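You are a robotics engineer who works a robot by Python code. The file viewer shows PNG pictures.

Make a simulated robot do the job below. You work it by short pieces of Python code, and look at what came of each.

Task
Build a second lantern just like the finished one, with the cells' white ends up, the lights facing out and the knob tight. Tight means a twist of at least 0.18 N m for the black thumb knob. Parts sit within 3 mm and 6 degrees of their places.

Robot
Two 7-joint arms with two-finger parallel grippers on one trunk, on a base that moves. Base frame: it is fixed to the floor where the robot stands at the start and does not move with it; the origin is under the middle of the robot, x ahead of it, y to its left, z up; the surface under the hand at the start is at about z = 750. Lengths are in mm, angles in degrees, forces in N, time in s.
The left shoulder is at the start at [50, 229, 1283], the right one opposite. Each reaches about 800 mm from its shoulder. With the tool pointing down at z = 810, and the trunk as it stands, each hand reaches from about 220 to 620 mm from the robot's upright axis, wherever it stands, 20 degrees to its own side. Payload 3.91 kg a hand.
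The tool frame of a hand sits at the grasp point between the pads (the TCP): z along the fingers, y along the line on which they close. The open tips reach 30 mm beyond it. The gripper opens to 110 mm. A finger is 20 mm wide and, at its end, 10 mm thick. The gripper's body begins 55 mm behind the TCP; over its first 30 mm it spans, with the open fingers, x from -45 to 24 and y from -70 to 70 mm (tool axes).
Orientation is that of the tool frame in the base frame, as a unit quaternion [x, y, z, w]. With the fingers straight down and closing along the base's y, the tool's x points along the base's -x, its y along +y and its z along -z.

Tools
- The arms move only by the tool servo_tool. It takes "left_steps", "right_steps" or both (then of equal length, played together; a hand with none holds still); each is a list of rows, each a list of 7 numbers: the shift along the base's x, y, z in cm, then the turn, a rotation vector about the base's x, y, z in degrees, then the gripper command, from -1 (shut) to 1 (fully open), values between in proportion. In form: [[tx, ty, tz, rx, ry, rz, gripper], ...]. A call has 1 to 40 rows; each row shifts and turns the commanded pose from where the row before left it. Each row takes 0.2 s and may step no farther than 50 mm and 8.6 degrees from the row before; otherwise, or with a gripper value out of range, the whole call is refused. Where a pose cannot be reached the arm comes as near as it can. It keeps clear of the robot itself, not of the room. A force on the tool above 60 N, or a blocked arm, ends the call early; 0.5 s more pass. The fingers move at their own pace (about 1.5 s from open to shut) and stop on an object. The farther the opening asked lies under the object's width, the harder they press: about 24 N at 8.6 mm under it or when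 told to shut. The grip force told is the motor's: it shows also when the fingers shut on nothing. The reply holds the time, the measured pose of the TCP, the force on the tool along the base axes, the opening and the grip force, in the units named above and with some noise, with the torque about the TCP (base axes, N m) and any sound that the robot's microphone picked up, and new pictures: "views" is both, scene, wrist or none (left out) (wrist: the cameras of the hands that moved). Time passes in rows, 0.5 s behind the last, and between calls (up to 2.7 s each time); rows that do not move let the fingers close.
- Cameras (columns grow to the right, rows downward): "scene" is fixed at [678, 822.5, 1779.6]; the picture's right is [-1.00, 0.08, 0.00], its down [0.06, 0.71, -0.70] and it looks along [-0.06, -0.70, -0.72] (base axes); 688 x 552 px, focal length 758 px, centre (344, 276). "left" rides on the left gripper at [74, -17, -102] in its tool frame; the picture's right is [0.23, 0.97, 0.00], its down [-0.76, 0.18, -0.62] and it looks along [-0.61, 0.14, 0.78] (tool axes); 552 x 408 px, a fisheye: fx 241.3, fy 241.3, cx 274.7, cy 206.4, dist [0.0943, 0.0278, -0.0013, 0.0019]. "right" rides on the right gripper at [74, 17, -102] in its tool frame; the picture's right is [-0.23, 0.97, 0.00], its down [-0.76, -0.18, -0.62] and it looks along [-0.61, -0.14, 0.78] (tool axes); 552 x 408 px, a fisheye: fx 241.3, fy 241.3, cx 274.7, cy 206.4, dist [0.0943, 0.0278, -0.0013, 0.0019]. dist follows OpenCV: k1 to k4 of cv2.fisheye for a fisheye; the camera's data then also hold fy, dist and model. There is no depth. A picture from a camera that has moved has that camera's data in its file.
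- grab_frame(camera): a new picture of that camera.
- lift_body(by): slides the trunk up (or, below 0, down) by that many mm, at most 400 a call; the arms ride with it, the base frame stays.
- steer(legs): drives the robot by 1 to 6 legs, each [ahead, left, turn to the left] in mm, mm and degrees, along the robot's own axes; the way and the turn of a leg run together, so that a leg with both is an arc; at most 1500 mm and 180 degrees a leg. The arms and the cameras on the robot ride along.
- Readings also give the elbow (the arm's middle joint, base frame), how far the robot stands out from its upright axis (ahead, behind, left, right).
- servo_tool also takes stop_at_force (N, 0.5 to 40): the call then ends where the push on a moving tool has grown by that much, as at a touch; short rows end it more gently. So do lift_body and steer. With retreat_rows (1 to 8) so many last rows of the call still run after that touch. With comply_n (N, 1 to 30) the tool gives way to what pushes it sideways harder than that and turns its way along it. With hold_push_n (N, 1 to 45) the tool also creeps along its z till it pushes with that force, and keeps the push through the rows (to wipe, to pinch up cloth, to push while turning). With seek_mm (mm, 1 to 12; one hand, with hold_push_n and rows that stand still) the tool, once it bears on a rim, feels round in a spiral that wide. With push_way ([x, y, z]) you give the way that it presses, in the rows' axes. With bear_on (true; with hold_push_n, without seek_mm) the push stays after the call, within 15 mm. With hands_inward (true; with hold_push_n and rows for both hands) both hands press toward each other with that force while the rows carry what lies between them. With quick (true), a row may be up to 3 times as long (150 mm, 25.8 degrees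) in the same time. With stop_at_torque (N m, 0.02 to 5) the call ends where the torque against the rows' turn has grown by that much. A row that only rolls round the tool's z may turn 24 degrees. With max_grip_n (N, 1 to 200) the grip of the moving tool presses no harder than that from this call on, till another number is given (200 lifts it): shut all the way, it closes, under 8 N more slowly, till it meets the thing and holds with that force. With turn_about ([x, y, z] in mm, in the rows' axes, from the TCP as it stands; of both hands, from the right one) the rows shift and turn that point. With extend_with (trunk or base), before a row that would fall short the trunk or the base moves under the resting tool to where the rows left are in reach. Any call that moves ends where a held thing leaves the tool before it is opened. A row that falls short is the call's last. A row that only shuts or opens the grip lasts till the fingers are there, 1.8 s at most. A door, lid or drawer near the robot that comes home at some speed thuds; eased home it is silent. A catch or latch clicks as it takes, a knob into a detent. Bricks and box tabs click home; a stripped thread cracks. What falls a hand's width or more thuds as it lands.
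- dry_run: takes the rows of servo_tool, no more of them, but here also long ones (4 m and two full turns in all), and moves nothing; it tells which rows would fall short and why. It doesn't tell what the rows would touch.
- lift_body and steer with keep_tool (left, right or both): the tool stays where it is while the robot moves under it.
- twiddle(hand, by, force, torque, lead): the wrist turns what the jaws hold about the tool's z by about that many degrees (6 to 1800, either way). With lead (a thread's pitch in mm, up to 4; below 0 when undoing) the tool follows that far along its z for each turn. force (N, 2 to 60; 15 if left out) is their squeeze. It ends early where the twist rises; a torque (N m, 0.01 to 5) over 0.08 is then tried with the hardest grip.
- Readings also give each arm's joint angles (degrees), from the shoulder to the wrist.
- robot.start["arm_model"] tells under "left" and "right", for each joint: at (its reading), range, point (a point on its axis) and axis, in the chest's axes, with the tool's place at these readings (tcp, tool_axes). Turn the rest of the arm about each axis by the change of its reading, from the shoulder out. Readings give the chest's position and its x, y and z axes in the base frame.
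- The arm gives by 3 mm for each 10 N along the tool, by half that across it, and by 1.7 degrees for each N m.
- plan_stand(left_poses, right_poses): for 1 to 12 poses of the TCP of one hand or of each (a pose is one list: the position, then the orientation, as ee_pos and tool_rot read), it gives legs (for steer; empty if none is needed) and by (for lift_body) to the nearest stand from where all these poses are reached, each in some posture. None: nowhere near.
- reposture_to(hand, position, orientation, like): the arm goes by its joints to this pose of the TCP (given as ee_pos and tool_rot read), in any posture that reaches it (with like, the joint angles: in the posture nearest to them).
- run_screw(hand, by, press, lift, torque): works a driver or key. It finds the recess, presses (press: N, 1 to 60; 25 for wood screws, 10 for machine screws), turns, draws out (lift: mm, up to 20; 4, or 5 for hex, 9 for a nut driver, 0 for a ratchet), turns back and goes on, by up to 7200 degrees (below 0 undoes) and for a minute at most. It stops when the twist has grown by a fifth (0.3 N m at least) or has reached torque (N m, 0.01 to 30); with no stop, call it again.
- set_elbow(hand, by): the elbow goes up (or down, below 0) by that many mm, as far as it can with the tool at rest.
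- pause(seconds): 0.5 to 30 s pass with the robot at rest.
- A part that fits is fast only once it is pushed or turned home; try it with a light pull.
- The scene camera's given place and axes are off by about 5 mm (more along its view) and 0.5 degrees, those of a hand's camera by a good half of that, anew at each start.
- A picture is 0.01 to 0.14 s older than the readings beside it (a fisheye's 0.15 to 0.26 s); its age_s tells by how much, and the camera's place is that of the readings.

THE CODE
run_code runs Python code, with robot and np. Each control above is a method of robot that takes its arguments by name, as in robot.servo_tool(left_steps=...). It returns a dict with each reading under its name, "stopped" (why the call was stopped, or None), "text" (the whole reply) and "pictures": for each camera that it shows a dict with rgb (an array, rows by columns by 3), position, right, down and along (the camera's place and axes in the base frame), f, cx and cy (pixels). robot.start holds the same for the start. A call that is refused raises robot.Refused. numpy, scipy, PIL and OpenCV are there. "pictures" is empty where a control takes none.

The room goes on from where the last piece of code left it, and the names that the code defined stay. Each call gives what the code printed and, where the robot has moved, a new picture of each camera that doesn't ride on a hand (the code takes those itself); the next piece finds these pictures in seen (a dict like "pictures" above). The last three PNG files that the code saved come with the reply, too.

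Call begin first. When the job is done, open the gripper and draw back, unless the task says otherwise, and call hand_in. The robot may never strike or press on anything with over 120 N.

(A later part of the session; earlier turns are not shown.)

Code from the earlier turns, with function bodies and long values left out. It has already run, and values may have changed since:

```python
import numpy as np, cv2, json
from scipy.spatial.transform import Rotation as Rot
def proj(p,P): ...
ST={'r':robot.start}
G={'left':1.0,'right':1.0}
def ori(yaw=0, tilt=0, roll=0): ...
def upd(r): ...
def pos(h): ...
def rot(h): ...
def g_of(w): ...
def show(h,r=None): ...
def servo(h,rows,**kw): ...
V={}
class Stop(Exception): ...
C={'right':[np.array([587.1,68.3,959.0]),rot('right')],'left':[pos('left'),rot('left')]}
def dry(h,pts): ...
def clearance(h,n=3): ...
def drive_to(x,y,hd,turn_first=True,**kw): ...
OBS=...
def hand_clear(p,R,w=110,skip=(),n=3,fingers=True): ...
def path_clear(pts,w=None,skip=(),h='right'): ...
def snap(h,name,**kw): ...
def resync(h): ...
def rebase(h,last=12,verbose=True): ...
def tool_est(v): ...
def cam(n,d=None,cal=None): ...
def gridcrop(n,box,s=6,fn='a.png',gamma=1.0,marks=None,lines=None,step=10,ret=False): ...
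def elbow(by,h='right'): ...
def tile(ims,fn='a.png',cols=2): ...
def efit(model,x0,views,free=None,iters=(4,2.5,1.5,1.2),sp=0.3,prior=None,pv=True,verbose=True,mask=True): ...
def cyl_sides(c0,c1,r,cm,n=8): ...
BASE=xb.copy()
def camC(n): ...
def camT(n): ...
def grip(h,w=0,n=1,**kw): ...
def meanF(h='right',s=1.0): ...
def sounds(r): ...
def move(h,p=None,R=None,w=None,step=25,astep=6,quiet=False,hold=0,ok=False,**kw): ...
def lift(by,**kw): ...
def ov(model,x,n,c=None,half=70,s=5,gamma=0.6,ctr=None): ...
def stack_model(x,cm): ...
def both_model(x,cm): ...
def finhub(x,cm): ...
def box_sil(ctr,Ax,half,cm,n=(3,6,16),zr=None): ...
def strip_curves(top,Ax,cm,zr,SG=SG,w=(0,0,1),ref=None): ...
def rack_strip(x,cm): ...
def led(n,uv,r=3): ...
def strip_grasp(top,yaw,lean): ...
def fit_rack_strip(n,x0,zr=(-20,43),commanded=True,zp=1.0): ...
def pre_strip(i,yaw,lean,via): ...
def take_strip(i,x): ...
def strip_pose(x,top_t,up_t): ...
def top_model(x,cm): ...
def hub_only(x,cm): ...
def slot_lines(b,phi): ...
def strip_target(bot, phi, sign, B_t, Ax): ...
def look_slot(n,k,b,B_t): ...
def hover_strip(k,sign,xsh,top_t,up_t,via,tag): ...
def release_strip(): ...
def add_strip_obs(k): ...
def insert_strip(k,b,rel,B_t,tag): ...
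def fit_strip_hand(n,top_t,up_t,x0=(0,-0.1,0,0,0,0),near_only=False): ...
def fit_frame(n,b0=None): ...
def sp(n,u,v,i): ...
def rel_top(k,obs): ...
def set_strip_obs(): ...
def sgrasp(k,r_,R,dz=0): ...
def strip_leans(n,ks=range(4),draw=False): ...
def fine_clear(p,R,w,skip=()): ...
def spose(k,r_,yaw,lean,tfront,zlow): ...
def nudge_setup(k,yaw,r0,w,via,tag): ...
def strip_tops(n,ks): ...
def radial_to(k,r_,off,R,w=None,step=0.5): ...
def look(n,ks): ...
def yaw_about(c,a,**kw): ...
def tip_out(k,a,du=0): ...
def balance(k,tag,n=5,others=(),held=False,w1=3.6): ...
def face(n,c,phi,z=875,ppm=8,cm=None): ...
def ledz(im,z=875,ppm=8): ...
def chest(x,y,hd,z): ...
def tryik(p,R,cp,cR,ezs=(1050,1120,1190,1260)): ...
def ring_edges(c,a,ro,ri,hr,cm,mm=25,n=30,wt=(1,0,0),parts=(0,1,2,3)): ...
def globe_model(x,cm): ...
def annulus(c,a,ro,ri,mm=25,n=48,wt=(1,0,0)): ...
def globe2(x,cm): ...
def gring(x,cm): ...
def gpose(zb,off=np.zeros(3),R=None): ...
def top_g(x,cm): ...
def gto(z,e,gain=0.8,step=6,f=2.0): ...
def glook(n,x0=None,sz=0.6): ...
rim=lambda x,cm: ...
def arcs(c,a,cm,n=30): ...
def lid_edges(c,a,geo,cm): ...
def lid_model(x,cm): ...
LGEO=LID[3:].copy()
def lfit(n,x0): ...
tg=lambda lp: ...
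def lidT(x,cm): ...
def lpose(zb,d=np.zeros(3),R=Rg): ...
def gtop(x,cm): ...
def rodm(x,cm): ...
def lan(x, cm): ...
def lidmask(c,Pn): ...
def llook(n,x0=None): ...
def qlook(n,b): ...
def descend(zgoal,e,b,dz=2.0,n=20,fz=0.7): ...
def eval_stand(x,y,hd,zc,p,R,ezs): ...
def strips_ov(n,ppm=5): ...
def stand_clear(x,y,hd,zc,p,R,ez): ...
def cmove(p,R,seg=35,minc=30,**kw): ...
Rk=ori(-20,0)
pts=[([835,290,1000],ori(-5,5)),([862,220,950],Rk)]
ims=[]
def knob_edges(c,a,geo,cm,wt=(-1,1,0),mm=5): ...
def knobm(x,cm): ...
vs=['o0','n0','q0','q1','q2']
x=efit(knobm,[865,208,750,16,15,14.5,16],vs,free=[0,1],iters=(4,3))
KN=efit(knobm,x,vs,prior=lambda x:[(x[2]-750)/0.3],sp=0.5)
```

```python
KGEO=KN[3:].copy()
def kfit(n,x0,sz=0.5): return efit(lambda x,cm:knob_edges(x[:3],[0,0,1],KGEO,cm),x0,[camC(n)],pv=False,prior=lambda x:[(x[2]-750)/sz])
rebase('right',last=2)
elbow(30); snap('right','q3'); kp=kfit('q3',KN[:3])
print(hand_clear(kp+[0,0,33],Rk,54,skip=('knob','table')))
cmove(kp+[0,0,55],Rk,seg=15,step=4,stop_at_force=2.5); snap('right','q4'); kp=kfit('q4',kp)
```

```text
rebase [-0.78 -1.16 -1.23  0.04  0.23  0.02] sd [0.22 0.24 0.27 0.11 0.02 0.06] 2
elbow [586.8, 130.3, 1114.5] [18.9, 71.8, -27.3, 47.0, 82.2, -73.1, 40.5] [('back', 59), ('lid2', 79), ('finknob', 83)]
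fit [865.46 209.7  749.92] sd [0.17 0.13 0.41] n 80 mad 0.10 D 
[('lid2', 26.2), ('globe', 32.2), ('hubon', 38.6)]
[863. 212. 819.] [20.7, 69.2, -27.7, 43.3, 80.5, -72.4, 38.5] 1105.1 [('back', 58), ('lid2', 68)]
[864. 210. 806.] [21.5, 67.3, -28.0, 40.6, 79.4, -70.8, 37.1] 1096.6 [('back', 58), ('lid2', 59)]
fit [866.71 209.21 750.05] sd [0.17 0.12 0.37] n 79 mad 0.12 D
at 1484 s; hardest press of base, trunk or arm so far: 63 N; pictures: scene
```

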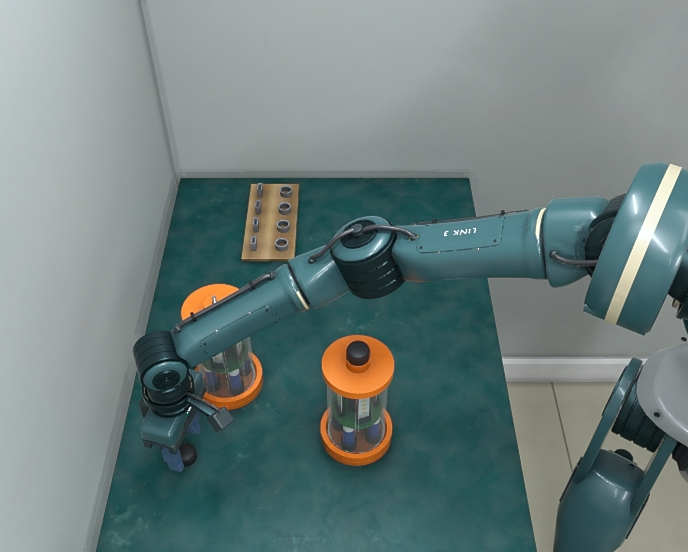

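```python
cmove(kp+[0,0,33],Rk,seg=12,step=2.5,stop_at_force=2.5)
for i in range(4):
    snap('right','q5'); kp=kfit('q5',kp); Ra=tool_est(V['q5'])[1]; kt=Ra.inv().apply(kp-C['right'][0]); print('knob in tool',kt,'axis',np.degrees(Ra.inv().apply([0,0,1]))[:2])
    if abs(kt[0])<0.2 and abs(kt[1])<0.5: break
    move('right',C['right'][0]+Ra.apply([0.55*kt[0],0.55*kt[1],0]),step=0.3,quiet=True,hold=1)
tile([ov(lambda x,cm:knob_edges(x[:3],[0,0,1],KGEO,cm),kp,'q5',c=camC('q5'),half=60,s=7,gamma=0.55)],'a.png',1)
```

```text
[867. 209. 794.] [23.7, 65.2, -28.5, 36.7, 78.0, -70.2, 34.9] 1092.6 [('finknob', 53), ('lid2', 53)]
[867. 209. 783.] [25.9, 63.0, -29.0, 32.6, 76.8, -69.4, 32.8] 1082.3 [('finknob', 44), ('lid2', 47)]
fit [865.05 210.07 750.22] sd [0.18 0.13 0.38] n 68 mad 0.20 D 
knob in tool [ 1.97  0.19 32.83] axis [-0.2   0.09]
fit [865.01 209.6  749.99] sd [0.19 0.13 0.36] n 65 mad 0.20 D 
knob in tool [ 0.79 -0.39 33.05] axis [-0.23  0.12]
fit [864.57 209.47 750.02] sd [0.18 0.13 0.36] n 66 mad 0.20 D 
knob in tool [ 0.72 -0.45 33.02] axis [-0.22  0.12]
fit [865.49 209.47 749.93] sd [0.18 0.13 0.38] n 70 mad 0.21 D 
knob in tool [-0.55  0.11 33.12] axis [-0.21  0.13]
at 1493 s; hardest press of base, trunk or arm so far: 63 N; pictures: scene, a.png
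```

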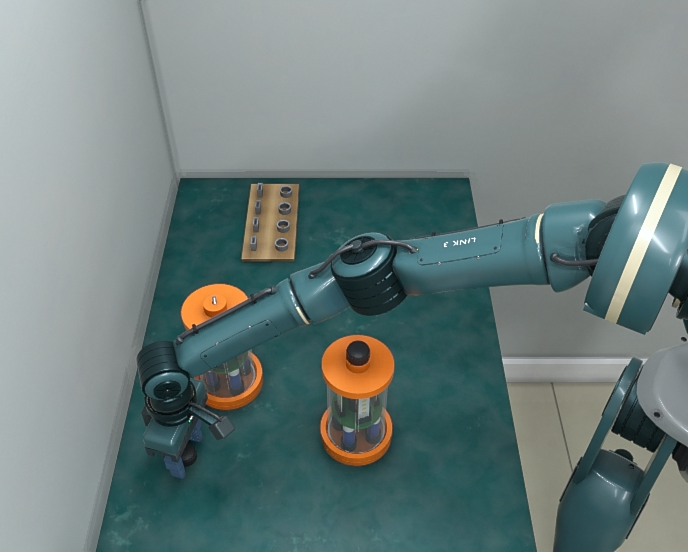

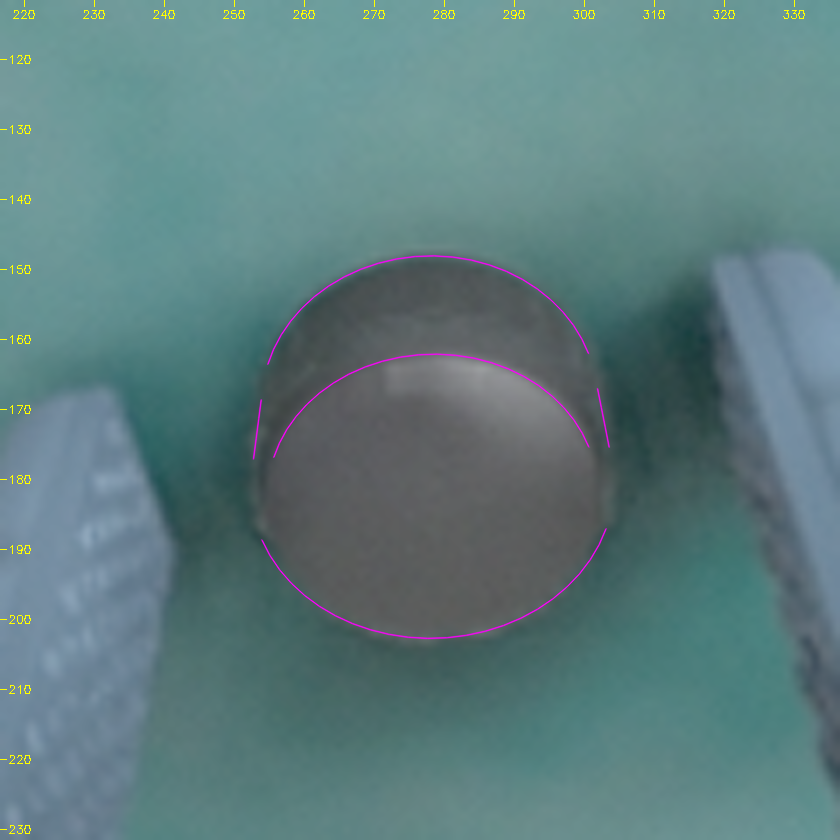

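```python
for i in range(4):
    snap('right','q5'); kp=kfit('q5',kp); Ra=tool_est(V['q5'])[1]; kt=Ra.inv().apply(kp-C['right'][0]); print('knob in tool',kt)
    if abs(kt[0])<0.25 and abs(kt[1])<0.7: break
    move('right',C['right'][0]+Ra.apply([0.35*kt[0],0,0]),step=0.3,quiet=True,hold=1)
KB0=kt.copy(); KA0=Ra.inv().apply([0,0,1.])
grip('right',0,max_grip_n=20); print(meanF()); snap('right','q6')
move('right',C['right'][0]+[0,0,5],step=1.5,quiet=True); OBS.pop('knob',None)
cmove(C['right'][0]+[-2,4,45],Rk,seg=25,step=6); print(meanF()); snap('right','q7',save='b.png')
knobT=lambda x,cm:knob_edges(x[:3],KA0,KGEO,cm)
for n in['q5','q6','q7']: KT=efit(knobT,KB0,[camT(n)],pv=False,prior=lambda x:[(x[2]-KB0[2])/0.3])
```

```text
fit [865.7  209.42 750.14] sd [0.19 0.13 0.38] n 67 mad 0.20 D 
knob in tool [-0.46  0.08 32.9 ]
fit [865.85 209.35 750.11] sd [0.19 0.14 0.39] n 67 mad 0.23 D 
knob in tool [-0.47  0.06 32.94]
fit [866.06 209.29 749.94] sd [0.19 0.14 0.39] n 70 mad 0.22 D 
knob in tool [-0.52  0.08 33.11]
fit [865.21 209.19 749.94] sd [0.18 0.14 0.37] n 69 mad 0.21 D 
knob in tool [ 0.46 -0.32 33.11]
right t 1499.1 pos [865.9, 210.9, 783.0] ytr [-20.04   0.21   0.15] F [-0.1, 0.1, 0.8] M [-0.02, 0.03, 0.0] w 30.4 gf 18.7 elb [584.2, 164.8, 1082.8] q [25.2, 63.3, -28.9, 33.7, 76.9, -69.3, 33.4] stop None
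[ 0.01  0.23 -0.28]
[866. 211. 813.] [22.3, 68.7, -30.3, 41.8, 81.1, -70.9, 38.0] 1103.7 [('back', 58), ('lid2', 64)]
[864. 211. 834.] [19.8, 72.1, -29.1, 47.0, 82.9, -72.2, 40.7] 1114.3 [('back', 59), ('lid2', 79)]
[-0.23  0.08 -0.37]
fit [ 0.45 -0.32 33.11] sd [0.15 0.09 0.26] n 69 mad 0.20 D 
fit [ 0.4  -0.01 32.99] sd [0.17 0.13 0.27] n 48 mad 0.20 D 
fit [ 0.43 -0.04 33.12] sd [0.17 0.13 0.26] n 48 mad 0.20 D
at 1507 s; hardest press of base, trunk or arm so far: 63 N; pictures: scene, q7.png
```

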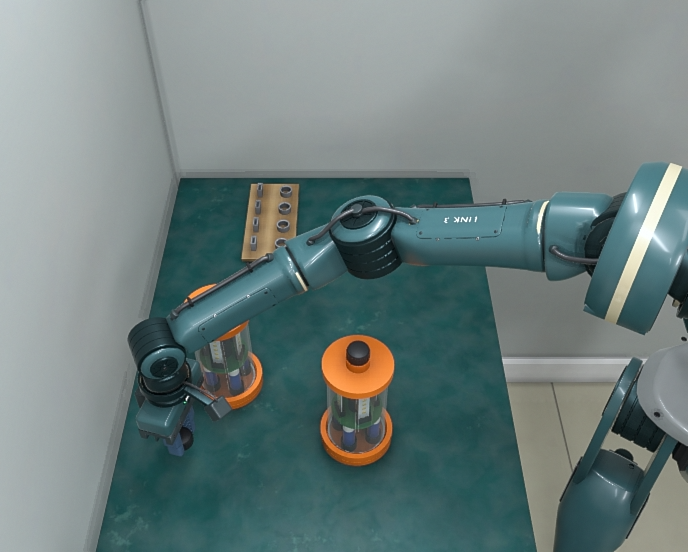

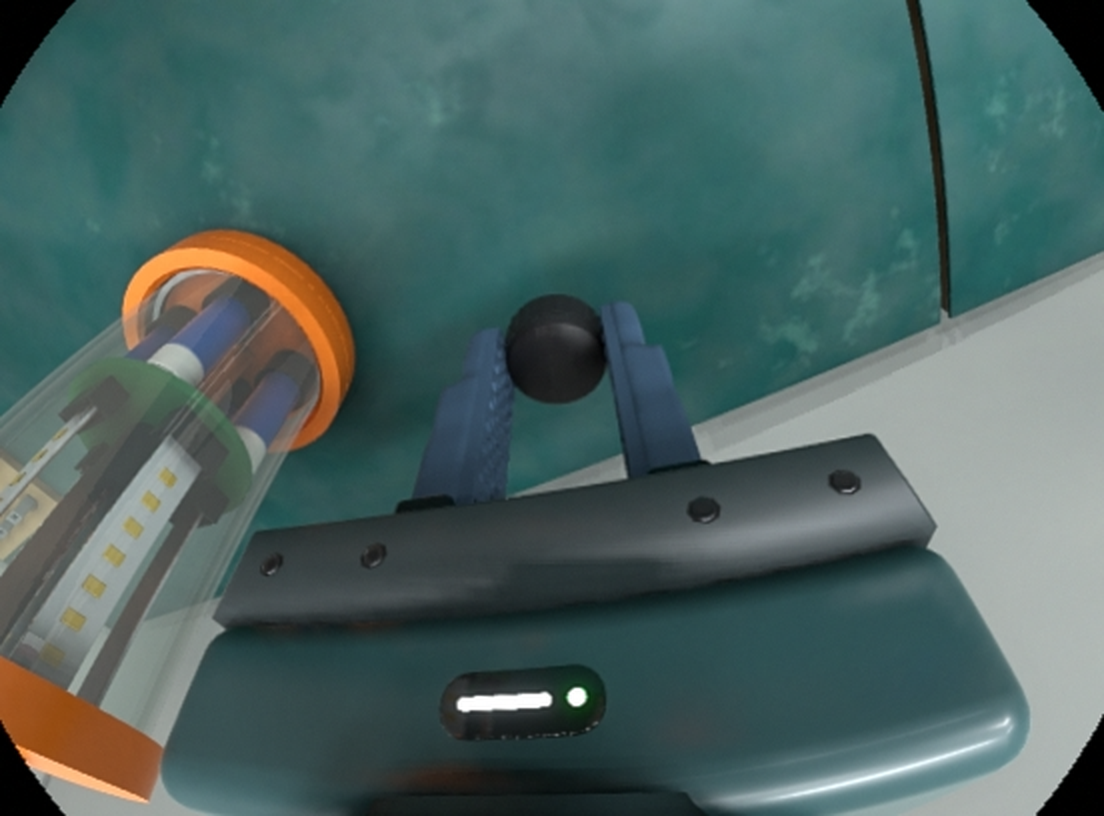

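```python
lift(68,stop_at_force=5); elbow(-40)
cmove([855,235,960],Rk,seg=35,step=10)
cmove([825,320,1025],ori(0,5),seg=45,step=12)
print(ST['r']['right_joint angles'])
```

```text
None [103.7, 345.3, 1276.1] [101.5, 347.0, 55.1]
right t 1511.3 pos [863.0, 213.3, 902.1] ytr [-20.04   0.21   0.15] F [-0.3, 0.7, -0.9] M [-0.01, 0.0, -0.01] w 30.4 gf 18.8 elb [587.0, 129.9, 1184.6] q [19.5, 72.3, -28.9, 47.5, 83.0, -72.4, 40.9] stop None
[('back', 58), ('lid2', 138), ('rod', 140)] [('placard', 473), ('fin', 673), ('finknob', 696)]
elbow [577.6, 139.9, 1149.5] [13.5, 63.7, -3.0, 46.9, 63.2, -80.7, 38.0] [('back', 60), ('finknob', 120), ('lid2', 134)]
[859. 225. 935.] [10.0, 66.6, -0.4, 54.4, 65.2, -84.5, 42.8] 1157.3 [('back', 65), ('finknob', 137)]
[856. 234. 960.] [8.7, 68.6, 1.3, 59.0, 66.4, -87.6, 46.0] 1169.2 [('back', 69), ('finknob', 150)]
[845. 268. 986.] [8.4, 69.9, 1.2, 67.8, 66.5, -89.8, 45.8] 1175.0 [('back', 89), ('finknob', 158)]
[ 832.  303. 1014.] [10.8, 70.7, -0.4, 75.3, 66.1, -92.4, 44.8] 1181.3 [('back', 110), ('finknob', 162)]
[ 826.  319. 1025.] [12.8, 70.9, -1.7, 78.6, 65.7, -93.6, 44.2] 1184.0 [('back', 122), ('finknob', 164)]
[12.8, 70.9, -1.7, 78.6, 65.7, -93.6, 44.2]
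at 1519 s; hardest press of base, trunk or arm so far: 63 N; pictures: scene
```

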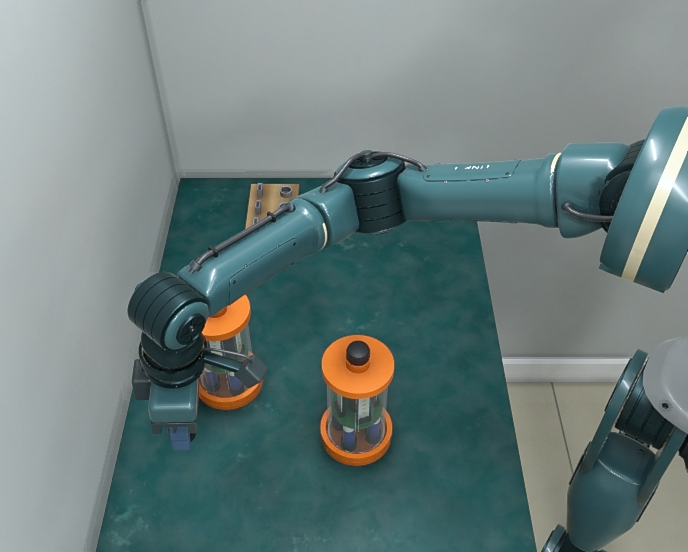

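```python
elbow(-25)
cmove([815,335,1040],ori(5,5),seg=45,step=12)
drive_to(75,300,41.8,turn_first=False)
drive_to(86,150,41.8)
R0k=ori(0,0)
print(dry('right',[([804,75,1030],R0k),([804,75,983],R0k)]))
cmove([804.4,75.3,1030],R0k,seg=40,step=12)
snap('right','r0',save='a.png')
```

```text
elbow [580.6, 128.6, 1168.3] [13.0, 67.3, 2.9, 78.6, 61.1, -97.2, 42.5] [('back', 120), ('finknob', 146), ('fin', 173)]
[ 817.  333. 1041.] [15.4, 67.7, 1.4, 81.4, 62.1, -99.3, 40.6] 1169.9 [('back', 131), ('finknob', 149)]
[[-53.709003812373474, -5.1568313412843025, 0.0], [0.0, 0.0, -13.300000000000004]] -> [77.3, 298.4, 41.7] None [77.0, 298.3, 1277.3]
right t 1522.7 pos [768.4, 121.3, 1041.1] ytr [-8.28  5.05  0.14] F [0.3, -0.6, -0.8] M [0.01, 0.0, 0.02] w 30.4 gf 18.6 elb [494.5, -22.6, 1167.8] q [15.4, 67.7, 1.4, 81.5, 62.1, -99.3, 40.6] stop None
left t 1522.7 pos [332.8, 707.7, 1067.8] ytr [41.69  0.11 -0.04] F [0.7, 0.4, -0.3] M [-0.02, -0.01, 0.02] w 110.1 gf 0.0 elb [49.2, 790.4, 1194.5] q [70.5, 33.4, -68.1, 99.8, -104.5, 103.0, -118.4] stop None
[('back', 163), ('finknob', 214), ('rod', 224)] [('placard', 398), ('table', 452), ('fin', 569)]
[[-92.42777738777781, -116.42747084410698, 0.0]] -> [85.3, 148.1, 41.6] None [85.8, 148.4, 1276.5]
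right t 1524.8 pos [776.3, -25.7, 1040.8] ytr [-8.28  5.05  0.14] F [-0.2, -0.2, 0.1] M [0.0, 0.05, 0.0] w 30.4 gf 19.0 elb [502.7, -171.3, 1167.8] q [15.4, 67.7, 1.4, 81.5, 62.1, -99.3, 40.6] stop None
left t 1524.8 pos [339.7, 557.8, 1066.5] ytr [41.69  0.11 -0.04] F [0.3, 0.3, -0.6] M [-0.01, -0.01, -0.01] w 110.1 gf 0.0 elb [57.1, 643.1, 1195.9] q [70.5, 33.4, -68.1, 99.8, -104.5, 103.0, -118.4] stop None
[('back', 143), ('side', 201), ('rod', 237)] [('placard', 412), ('table', 451), ('fin', 460)]
every row is in reach
[ 788.   11. 1035.] [29.3, 62.2, -8.6, 76.0, 57.9, -102.7, 37.5] 1159.7 [('back', 128), ('rod', 221)]
[ 798.   50. 1034.] [39.5, 56.2, -15.1, 69.8, 53.8, -104.6, 34.4] 1152.1 [('back', 115), ('rod', 208)]
[ 805.   74. 1029.] [45.1, 52.3, -18.5, 64.9, 51.4, -105.1, 32.1] 1154.7 [('back', 106), ('rod', 200)]
at 1529 s; hardest press of base, trunk or arm so far: 63 N; pictures: scene, r0.png
```

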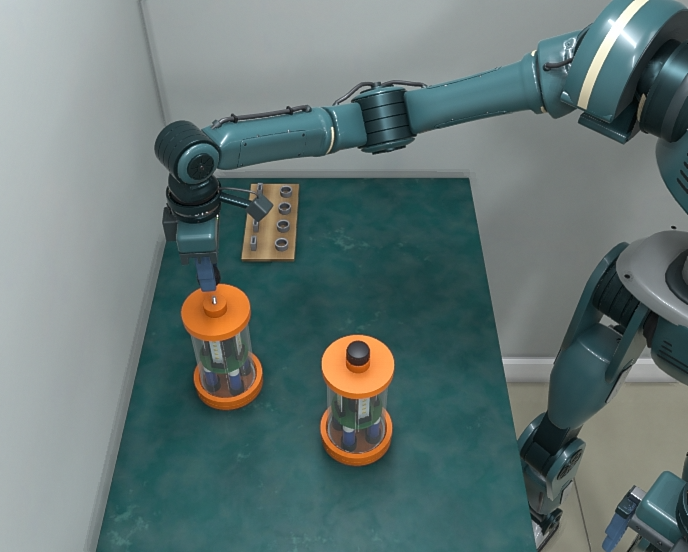

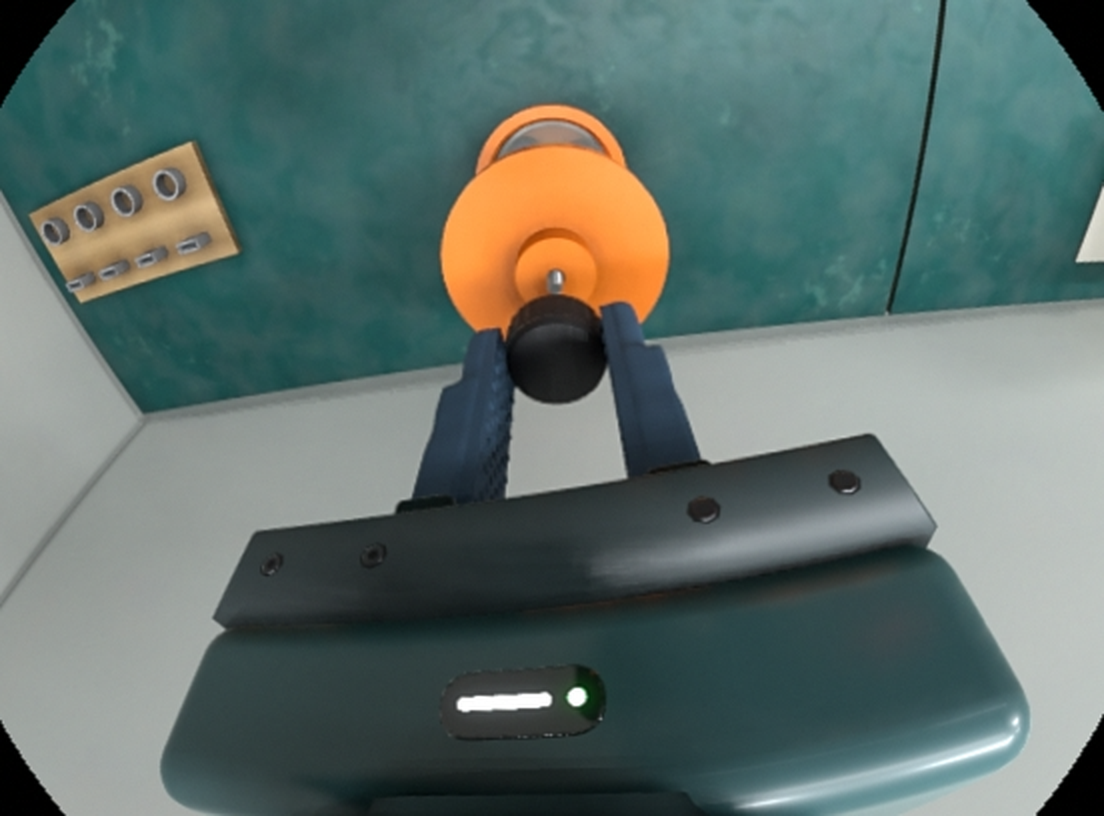

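```python
YAW=0
def roll_to(yaw,dz=0,astep=10,d=(0,0),hold=0,**kw):
    global YAW
    n=max(1,int(np.ceil(abs(yaw-YAW)/astep))); rows=[[d[0]/10/n,d[1]/10/n,dz/10/n,0,0,(yaw-YAW)/n,G['right']]]*n+[[0,0,0,0,0,0,G['right']]]*hold
    r=servo('right',rows,**kw)
    if r['stopped'] or 'out of reach' in r['text']:
        show('right'); resync('right'); Rn=rot('right'); a=np.degrees(np.arctan2(*(Rn.apply([-1,0,0])[[1,0]]))); YAW=min([a+360*k for k in(-1,0,1)],key=lambda t:abs(32-t-ST['r']['right_joint angles'][6]))
    else:
        C['right']=[C['right'][0]+np.r_[d,dz],Rot.from_euler('z',yaw-YAW,degrees=True)*C['right'][1]]; YAW=yaw
    s=[l for l in sounds(r) if not l.startswith(('hardest','stops so','stopped in'))]
    if s: print('   !!',s)
    return r
def lid_vis(x,cm):
    ro,h1,rb,h2,rh=LGEO; arc=arcs(np.asarray(x[:3],float),[0,0,1],cm)
    return [(arc(h1,ro,-115,115,n=60),(1,0,-1),-1,25),(arc(h2,rb,-60,60,n=16),(1,0,0),-1,10),(arc(h1,rb,-50,50,n=12),(1,0,0),1,10)]
def rlook(n,x0=None,verbose=True,pic=False):
    snap('right',n,settle=0.6); c=camC(n); x0=[*BASE[:2],921.7] if x0 is None else x0
    lp=efit(lid_vis,x0,[c],pv=False,verbose=False,iters=(4,2.5,1.5,1.2)); Ra=tool_est(V[n])[1]
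    ax=V[n]['cpos']+Ra.apply([0,0,33]); e=ax-lp
    if verbose: print(n,'yaw',round(YAW),'axis rel. lid',e[:2].round(2),'in tool',Ra.inv().apply(np.r_[e[:2],0])[:2].round(2),'z over boss %.2f'%(e[2]-27.6),'tilt',np.degrees(Ra.apply([0,0,-1])[:2]).round(2),'n',efit.n,'mad %.2f'%efit.mad,ST['r']['right_joint angles'])
    if pic: tile([ov(lid_vis,lp,n,c=c,half=95,s=4,gamma=0.7,ctr=(277,150))],'a.png',1)
    return lp,e
move('right',[804.4,75.3,1008],step=4,quiet=True,stop_at_force=2)
lp,e=rlook('r1',pic=True)
print(robot.dry_run(right_steps=[[0,0,0,0,0,90,-1],[0,0,0,0,0,90,-1],[0,0,0,0,0,-150,-1],[0,0,0,0,0,-150,-1]])['text'])
```

```text
r1 yaw 0 axis rel. lid [ 0.13 -0.82] in tool [-0.13 -0.82] z over boss 25.11 tilt [-0.34 -0.06] n 72 mad 0.11 [42.6, 51.7, -18.3, 64.4, 51.2, -102.3, 32.0]
every row is in reach
at 1532 s; hardest press of base, trunk or arm so far: 63 N; pictures: scene, a.png
```

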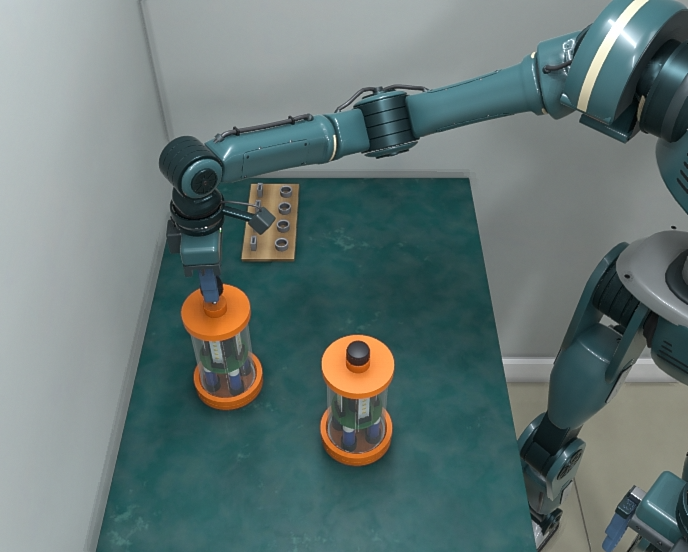

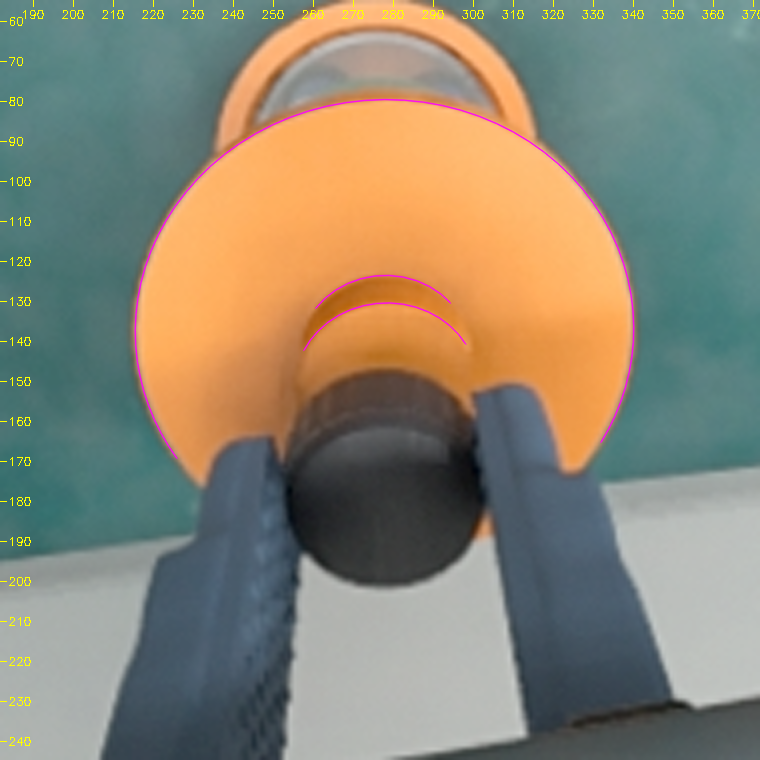

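```python
for y in(-60,-120,-60,0,60,120,180,120,60,0):
    r=roll_to(y,astep=12); lp,e=rlook('r2',lp)
    if r['stopped']: break
print(hand_clear(C['right'][0],ori(180,0),30))
```

```text
r2 yaw -60 axis rel. lid [ 0.35 -1.62] in tool [-1.58 -0.5 ] z over boss 25.18 tilt [-0.   -0.09] n 68 mad 0.11 [41.2, 46.5, -8.6, 63.8, 41.7, -106.4, 88.0]
r2 yaw -120 axis rel. lid [-0.14 -1.58] in tool [-1.43  0.67] z over boss 25.69 tilt [0.17 0.12] n 65 mad 0.11 [40.9, 40.7, 1.2, 63.4, 30.6, -110.0, 142.8]
r2 yaw -60 axis rel. lid [ 0.73 -1.52] in tool [-1.68 -0.13] z over boss 25.77 tilt [-0.04 -0.03] n 69 mad 0.10 [41.4, 47.1, -9.5, 63.9, 42.7, -106.1, 88.4]
r2 yaw 0 axis rel. lid [ 0.61 -0.49] in tool [-0.61 -0.49] z over boss 25.25 tilt [-0.15  0.01] n 70 mad 0.10 [42.9, 51.3, -18.0, 64.0, 50.6, -102.8, 31.7]
r2 yaw 60 axis rel. lid [ 0.88 -0.37] in tool [-0.12 -0.95] z over boss 24.14 tilt [-0.05 -0.12] n 68 mad 0.11 [45.4, 55.0, -26.7, 63.6, 57.7, -99.1, -26.0]
r2 yaw 120 axis rel. lid [-0.46 -0.39] in tool [0.11 0.59] z over boss 25.08 tilt [ 0.21 -0.11] n 70 mad 0.09 [47.8, 57.1, -32.8, 63.5, 62.0, -97.1, -84.7]
r2 yaw 180 axis rel. lid [-0.29 -0.97] in tool [-0.29  0.97] z over boss 24.94 tilt [ 0.3  -0.03] n 72 mad 0.10 [50.1, 58.7, -37.9, 63.2, 65.4, -95.3, -144.0]
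r2 yaw 120 axis rel. lid [-0.26  0.04] in tool [-0.16  0.21] z over boss 24.65 tilt [ 0.06 -0.1 ] n 70 mad 0.10 [48.5, 57.8, -34.2, 63.8, 63.1, -96.6, -84.4]
r2 yaw 60 axis rel. lid [0.36 0.  ] in tool [-0.18 -0.31] z over boss 25.05 tilt [-0.21 -0.22] n 71 mad 0.14 [45.5, 55.4, -27.0, 64.1, 58.2, -99.1, -25.8]
r2 yaw 0 axis rel. lid [ 0.87 -0.76] in tool [-0.87 -0.76] z over boss 24.86 tilt [0.02 0.  ] n 70 mad 0.12 [43.3, 51.7, -18.8, 63.7, 51.3, -102.6, 31.9]
[('rod', 17.8), ('boss2', 28.0), ('lid2', 43.0)]
at 1553 s; hardest press of base, trunk or arm so far: 63 N; pictures: scene
```

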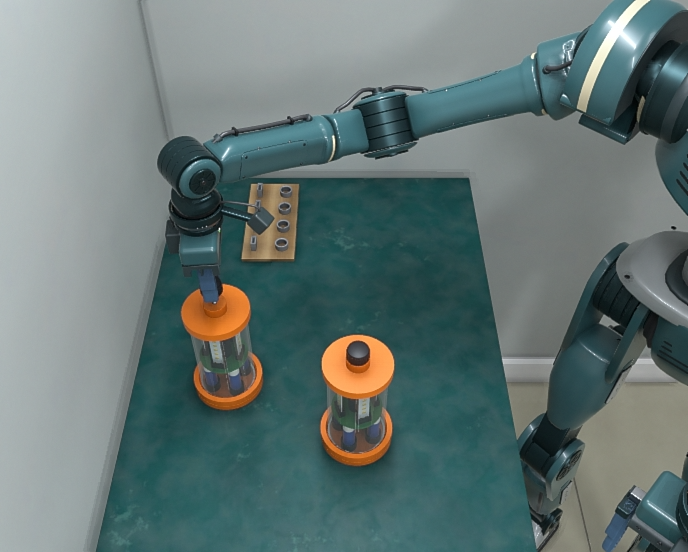

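```python
def rlook(n,x0=None,verbose=True,pic=False):
    snap('right',n,settle=0.6); c=camC(n); x0=[*BASE[:2],921.7] if x0 is None else x0
    lp=efit(lid_vis,x0,[c],pv=False,verbose=False,iters=(4,2.5,1.5,1.2)); Ra=tool_est(V[n])[1]
    ax=V[n]['cpos']+Ra.apply([0.55,0,33]); e=ax-lp-[0,0,27.6]
    if verbose: print(n,'yaw',round(YAW),'axis rel. lid',e.round(2),'tilt',np.degrees(Ra.apply([0,0,-1])[:2]).round(2),'n',efit.n,'mad %.2f'%efit.mad,'z',pos('right')[2])
    if pic: tile([ov(lid_vis,lp,n,c=c,half=95,s=4,gamma=0.7,ctr=(277,150))],'a.png',1)
    return lp,e
roll_to(170,astep=12,d=(-0.15,0.75)); rebase('right',last=3)
move('right',C['right'][0]-[0,0,10],step=2,quiet=True,stop_at_force=2); lp,e=rlook('r3',lp)
for i in range(12):
    d=np.where(np.abs(e[:2])>0.45,-0.35*e[:2],0); s=1.0
    move('right',C['right'][0]+np.r_[d,-s],step=0.3,quiet=True); F=meanF(); print('   F',F,end=' '); lp,e=rlook('r3',lp,pic=True)
    if F[2]>0.5 or np.linalg.norm(F[:2])>1.5: break
```

```text
rebase [ 0.36 -0.76  0.1   0.02 -0.32  0.09] sd [0.25 0.61 0.82 0.02 0.03 0.03] 3
r3 yaw 170 axis rel. lid [ 0.22  0.7  14.9 ] tilt [ 0.17 -0.2 ] n 54 mad 0.10 z 997.5
   F [ 0.16 -0.14  0.04] r3 yaw 170 axis rel. lid [-0.53  1.67 13.94] tilt [ 0.17 -0.24] n 54 mad 0.08 z 995.9
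   F [-0.14 -0.1  -0.26] r3 yaw 170 axis rel. lid [-0.61  1.68 13.68] tilt [ 0.17 -0.24] n 54 mad 0.09 z 995.8
   F [-0.15 -0.07 -0.28] r3 yaw 170 axis rel. lid [-0.52 -0.24 12.69] tilt [ 0.15 -0.18] n 53 mad 0.09 z 994.9
   F [-0.01  0.1  -0.28] r3 yaw 170 axis rel. lid [-0.41  0.72 12.8 ] tilt [ 0.13 -0.19] n 53 mad 0.09 z 994.0
   F [ 0.07 -0.19  0.09] r3 yaw 170 axis rel. lid [-0.31 -0.36 11.13] tilt [ 0.15 -0.26] n 55 mad 0.10 z 993.5
   F [ 0.04  0.06 -0.36] r3 yaw 170 axis rel. lid [ 0.01  0.11 10.04] tilt [ 0.22 -0.3 ] n 55 mad 0.09 z 992.6
   F [ 0.38 -0.14 -0.42] r3 yaw 170 axis rel. lid [-0.03  0.13  9.9 ] tilt [ 0.22 -0.3 ] n 56 mad 0.10 z 992.6
   F [-0.01  0.01 -0.01] r3 yaw 170 axis rel. lid [-0.1  -0.69  8.81] tilt [ 0.15 -0.23] n 56 mad 0.09 z 990.7
   F [ 0.11 -0.2  -0.05] r3 yaw 170 axis rel. lid [0.12 0.2  7.73] tilt [ 0.14 -0.21] n 56 mad 0.09 z 989.9
   F [ 0.13 -0.11 -0.16] r3 yaw 170 axis rel. lid [0.11 0.19 7.8 ] tilt [ 0.15 -0.21] n 55 mad 0.09 z 989.8
   F [-0.04 -0.94 -0.11] r3 yaw 170 axis rel. lid [ 0.21 -0.06  6.57] tilt [ 0.18 -0.15] n 55 mad 0.10 z 988.7
   F [ 0.23 -0.34 -0.46] r3 yaw 170 axis rel. lid [ 0.19 -0.08  6.56] tilt [ 0.18 -0.22] n 54 mad 0.10 z 988.7
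at 1592 s; hardest press of base, trunk or arm so far: 63 N; pictures: scene, a.png
```

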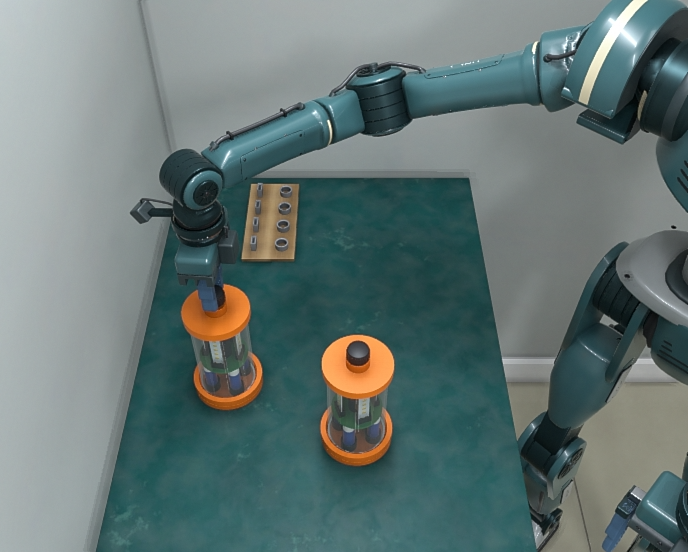

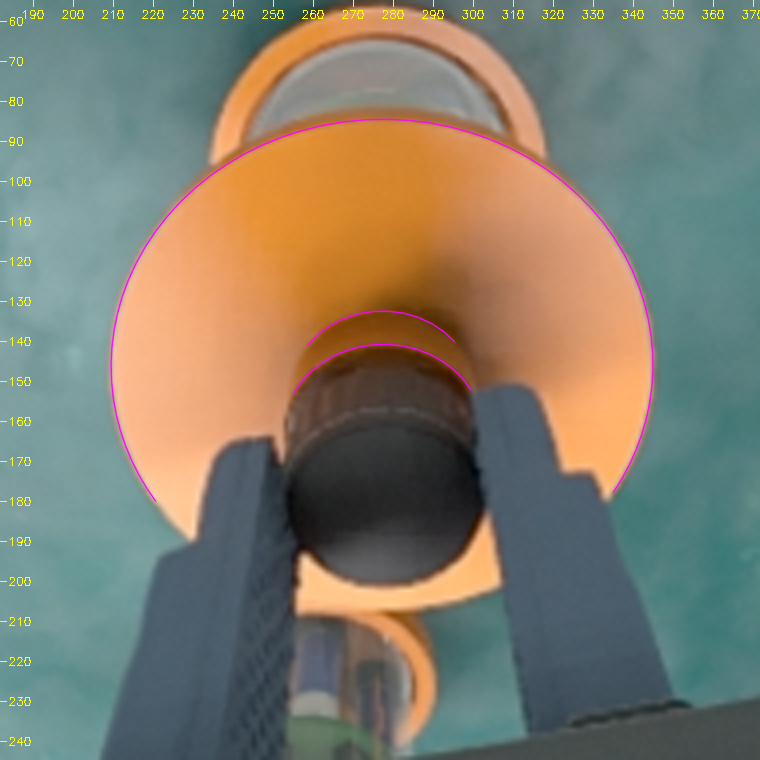

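```python
for i in range(10):
    d=np.where(np.abs(F[:2])>0.7,np.clip(0.1*F[:2],-0.2,0.2),0); s=0.6
    move('right',C['right'][0]+np.r_[d,-s],step=0.3,quiet=True,ok=True); F=meanF(); print('   F',F,'cmd z %.1f'%C['right'][0][2],end=' '); lp,e=rlook('r3',lp,pic=True)
    if F[2]>0.8 or np.linalg.norm(F[:2])>1.8: break
```

```text
F [ 0.2  -0.64 -1.33] cmd z 985.5 r3 yaw 170 axis rel. lid [ 0.29 -0.42  4.9 ] tilt [ 0.22 -0.12] n 59 mad 0.10 z 987.7
   F [ 0.4  -0.17  2.43] cmd z 984.9 r3 yaw 170 axis rel. lid [ 0.37 -0.47  5.18] tilt [ 0.2 -0.1] n 59 mad 0.09 z 987.7
at 1597 s; hardest press of base, trunk or arm so far: 63 N; pictures: scene, a.png
```

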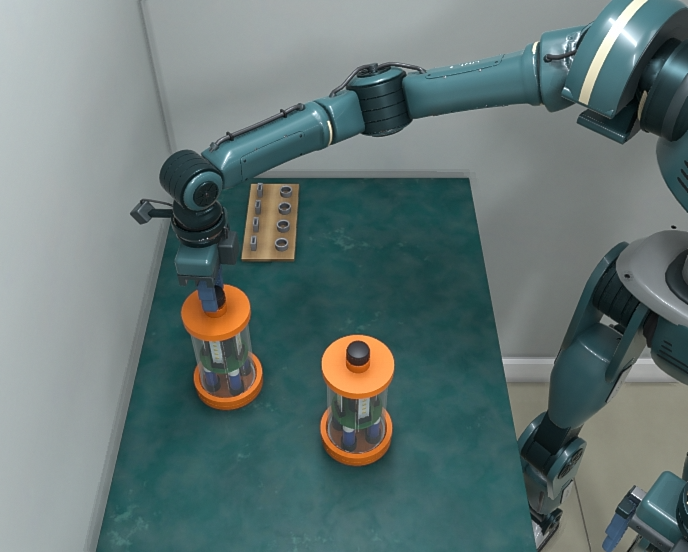

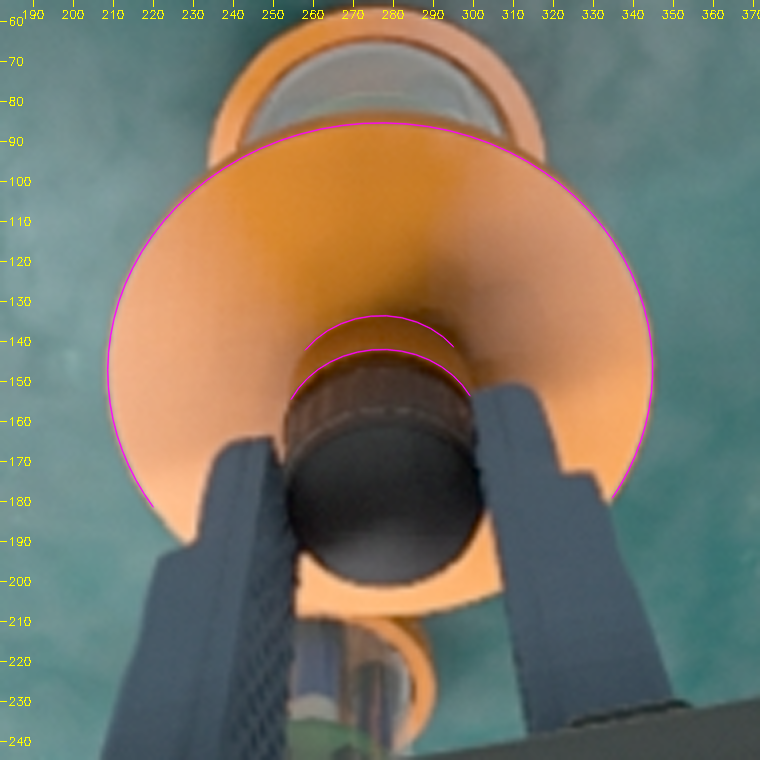

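```python
def meanM(n=4):
    M=[]
    for i in range(n): M.append(upd(robot.pause(seconds=0.5))['right_moment'])
    return np.mean(M,0)
def stroke(y1,F,da=48,pitch=1.0,fz0=1.0,tq=0.08):
    global lp,e
    while YAW>y1+1:
        a=min(da,YAW-y1); d=np.where(np.abs(F[:2])>0.7,np.clip(0.08*F[:2],-0.25,0.25),0); dz=-pitch*a/360+np.clip((F[2]-fz0)*0.12,-0.4,0.4)
        r=roll_to(YAW-a,dz=dz,d=d,astep=6,stop_at_torque=tq); M=r['right_moment']; F=meanF(); print('F',F,'Mz',M[2],'cmd %.2f'%C['right'][0][2],end=' '); lp,e=rlook('r4',lp,pic=True)
        if r['stopped'] or np.linalg.norm(F[:2])>3 or abs(F[2])>8: print('halt',r['stopped']); return F,False
    return F,True
F,ok_=stroke(-118,F)
```

```text
F [ 0.41 -3.1   2.21] Mz 0.05 cmd 984.94 r4 yaw 122 axis rel. lid [-0.01 -1.02  4.83] tilt [ 0.11 -0.04] n 52 mad 0.08 z 987.6
halt None
at 1601 s; hardest press of base, trunk or arm so far: 63 N; pictures: scene, a.png
```

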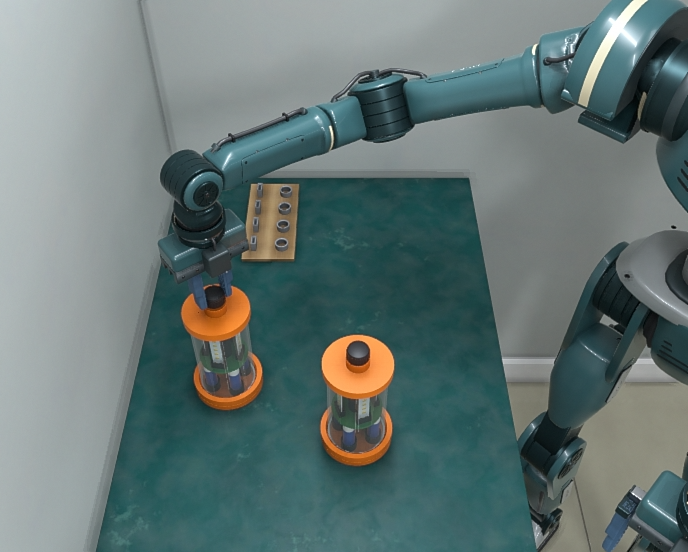

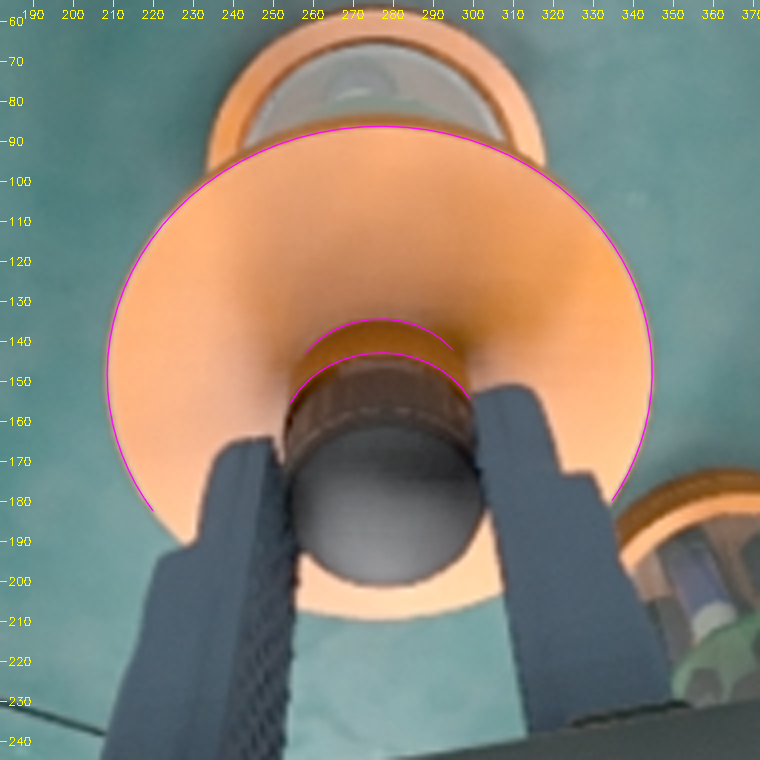

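```python
def relax(F,fz0=1.0,n=4,tol=0.9):
    for i in range(n):
        if np.linalg.norm(F[:2])<tol and abs(F[2]-fz0)<2.5: break
        d=np.r_[np.where(np.abs(F[:2])>0.5,np.clip(0.07*F[:2],-0.25,0.25),0),np.clip((F[2]-fz0)*0.1,-0.3,0.3)]
        move('right',C['right'][0]+d,step=0.15,quiet=True,ok=True); F=meanF(); print('     relax',d.round(2),F)
    return F
def stroke(y1,F,da=24,pitch=1.0,fz0=1.0,tq=0.09):
    global lp,e
    while YAW>y1+1:
        F=relax(F,fz0)
        a=min(da,YAW-y1); dz=-pitch*a/360+np.clip((F[2]-fz0)*0.08,-0.3,0.3)
        r=roll_to(YAW-a,dz=dz,astep=4,stop_at_torque=tq); M=r['right_moment']; F=meanF(); print('yaw',round(YAW),'F',F,'Mz',M[2],'cmd',C['right'][0].round(2),'z',pos('right')[2])
        if r['stopped'] or np.linalg.norm(F[:2])>4.5 or abs(F[2])>9: print('halt',r['stopped']); return F,False
    lp,e=rlook('r4',lp,pic=True)
    return F,True
F,ok_=stroke(2,F)
```

```text
relax [ 0.   -0.22  0.12] [ 0.61 -2.61  0.98]
     relax [ 0.04 -0.18 -0.  ] [ 0.23 -3.04  1.03]
     relax [ 0.   -0.21  0.  ] [ 0.36 -1.    0.31]
     relax [ 0.   -0.07 -0.07] [ 0.36 -0.19 -0.13]
yaw 98 F [-2.6  -0.49 -0.05] Mz 0.0 cmd [805.23  73.18 984.83] z 987.1
     relax [-0.18  0.   -0.11] [-2.8  -0.73 -0.32]
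     relax [-0.2  -0.05 -0.13] [-0.31 -0.3  -0.33]
yaw 74 F [-1.62 -1.64 -0.21] Mz 0.03 cmd [804.85  73.13 984.42] z 987.2
     relax [-0.11 -0.11 -0.12] [-2.21 -1.16 -0.61]
     relax [-0.15 -0.08 -0.16] [-2.08 -0.94 -0.8 ]
     relax [-0.15 -0.07 -0.18] [-1.73 -0.79  1.8 ]
     relax [-0.12 -0.06  0.08] [-1.3  -0.36  2.3 ]
yaw 50 F [0.46 0.04 0.1 ] Mz 0.05 cmd [804.32  72.81 984.08] z 988.3
yaw 26 F [ 0.65 -0.32  2.86] Mz 0.05 cmd [804.32  72.81 983.94] z 988.2
yaw 2 F [0.7  0.54 2.52] Mz 0.01 cmd [804.32  72.81 984.02] z 986.2
r4 yaw 2 axis rel. lid [-1.32 -0.39  4.66] tilt [0.01 0.13] n 55 mad 0.11 z 986.2
at 1631 s; hardest press of base, trunk or arm so far: 63 N; pictures: scene, a.png
```

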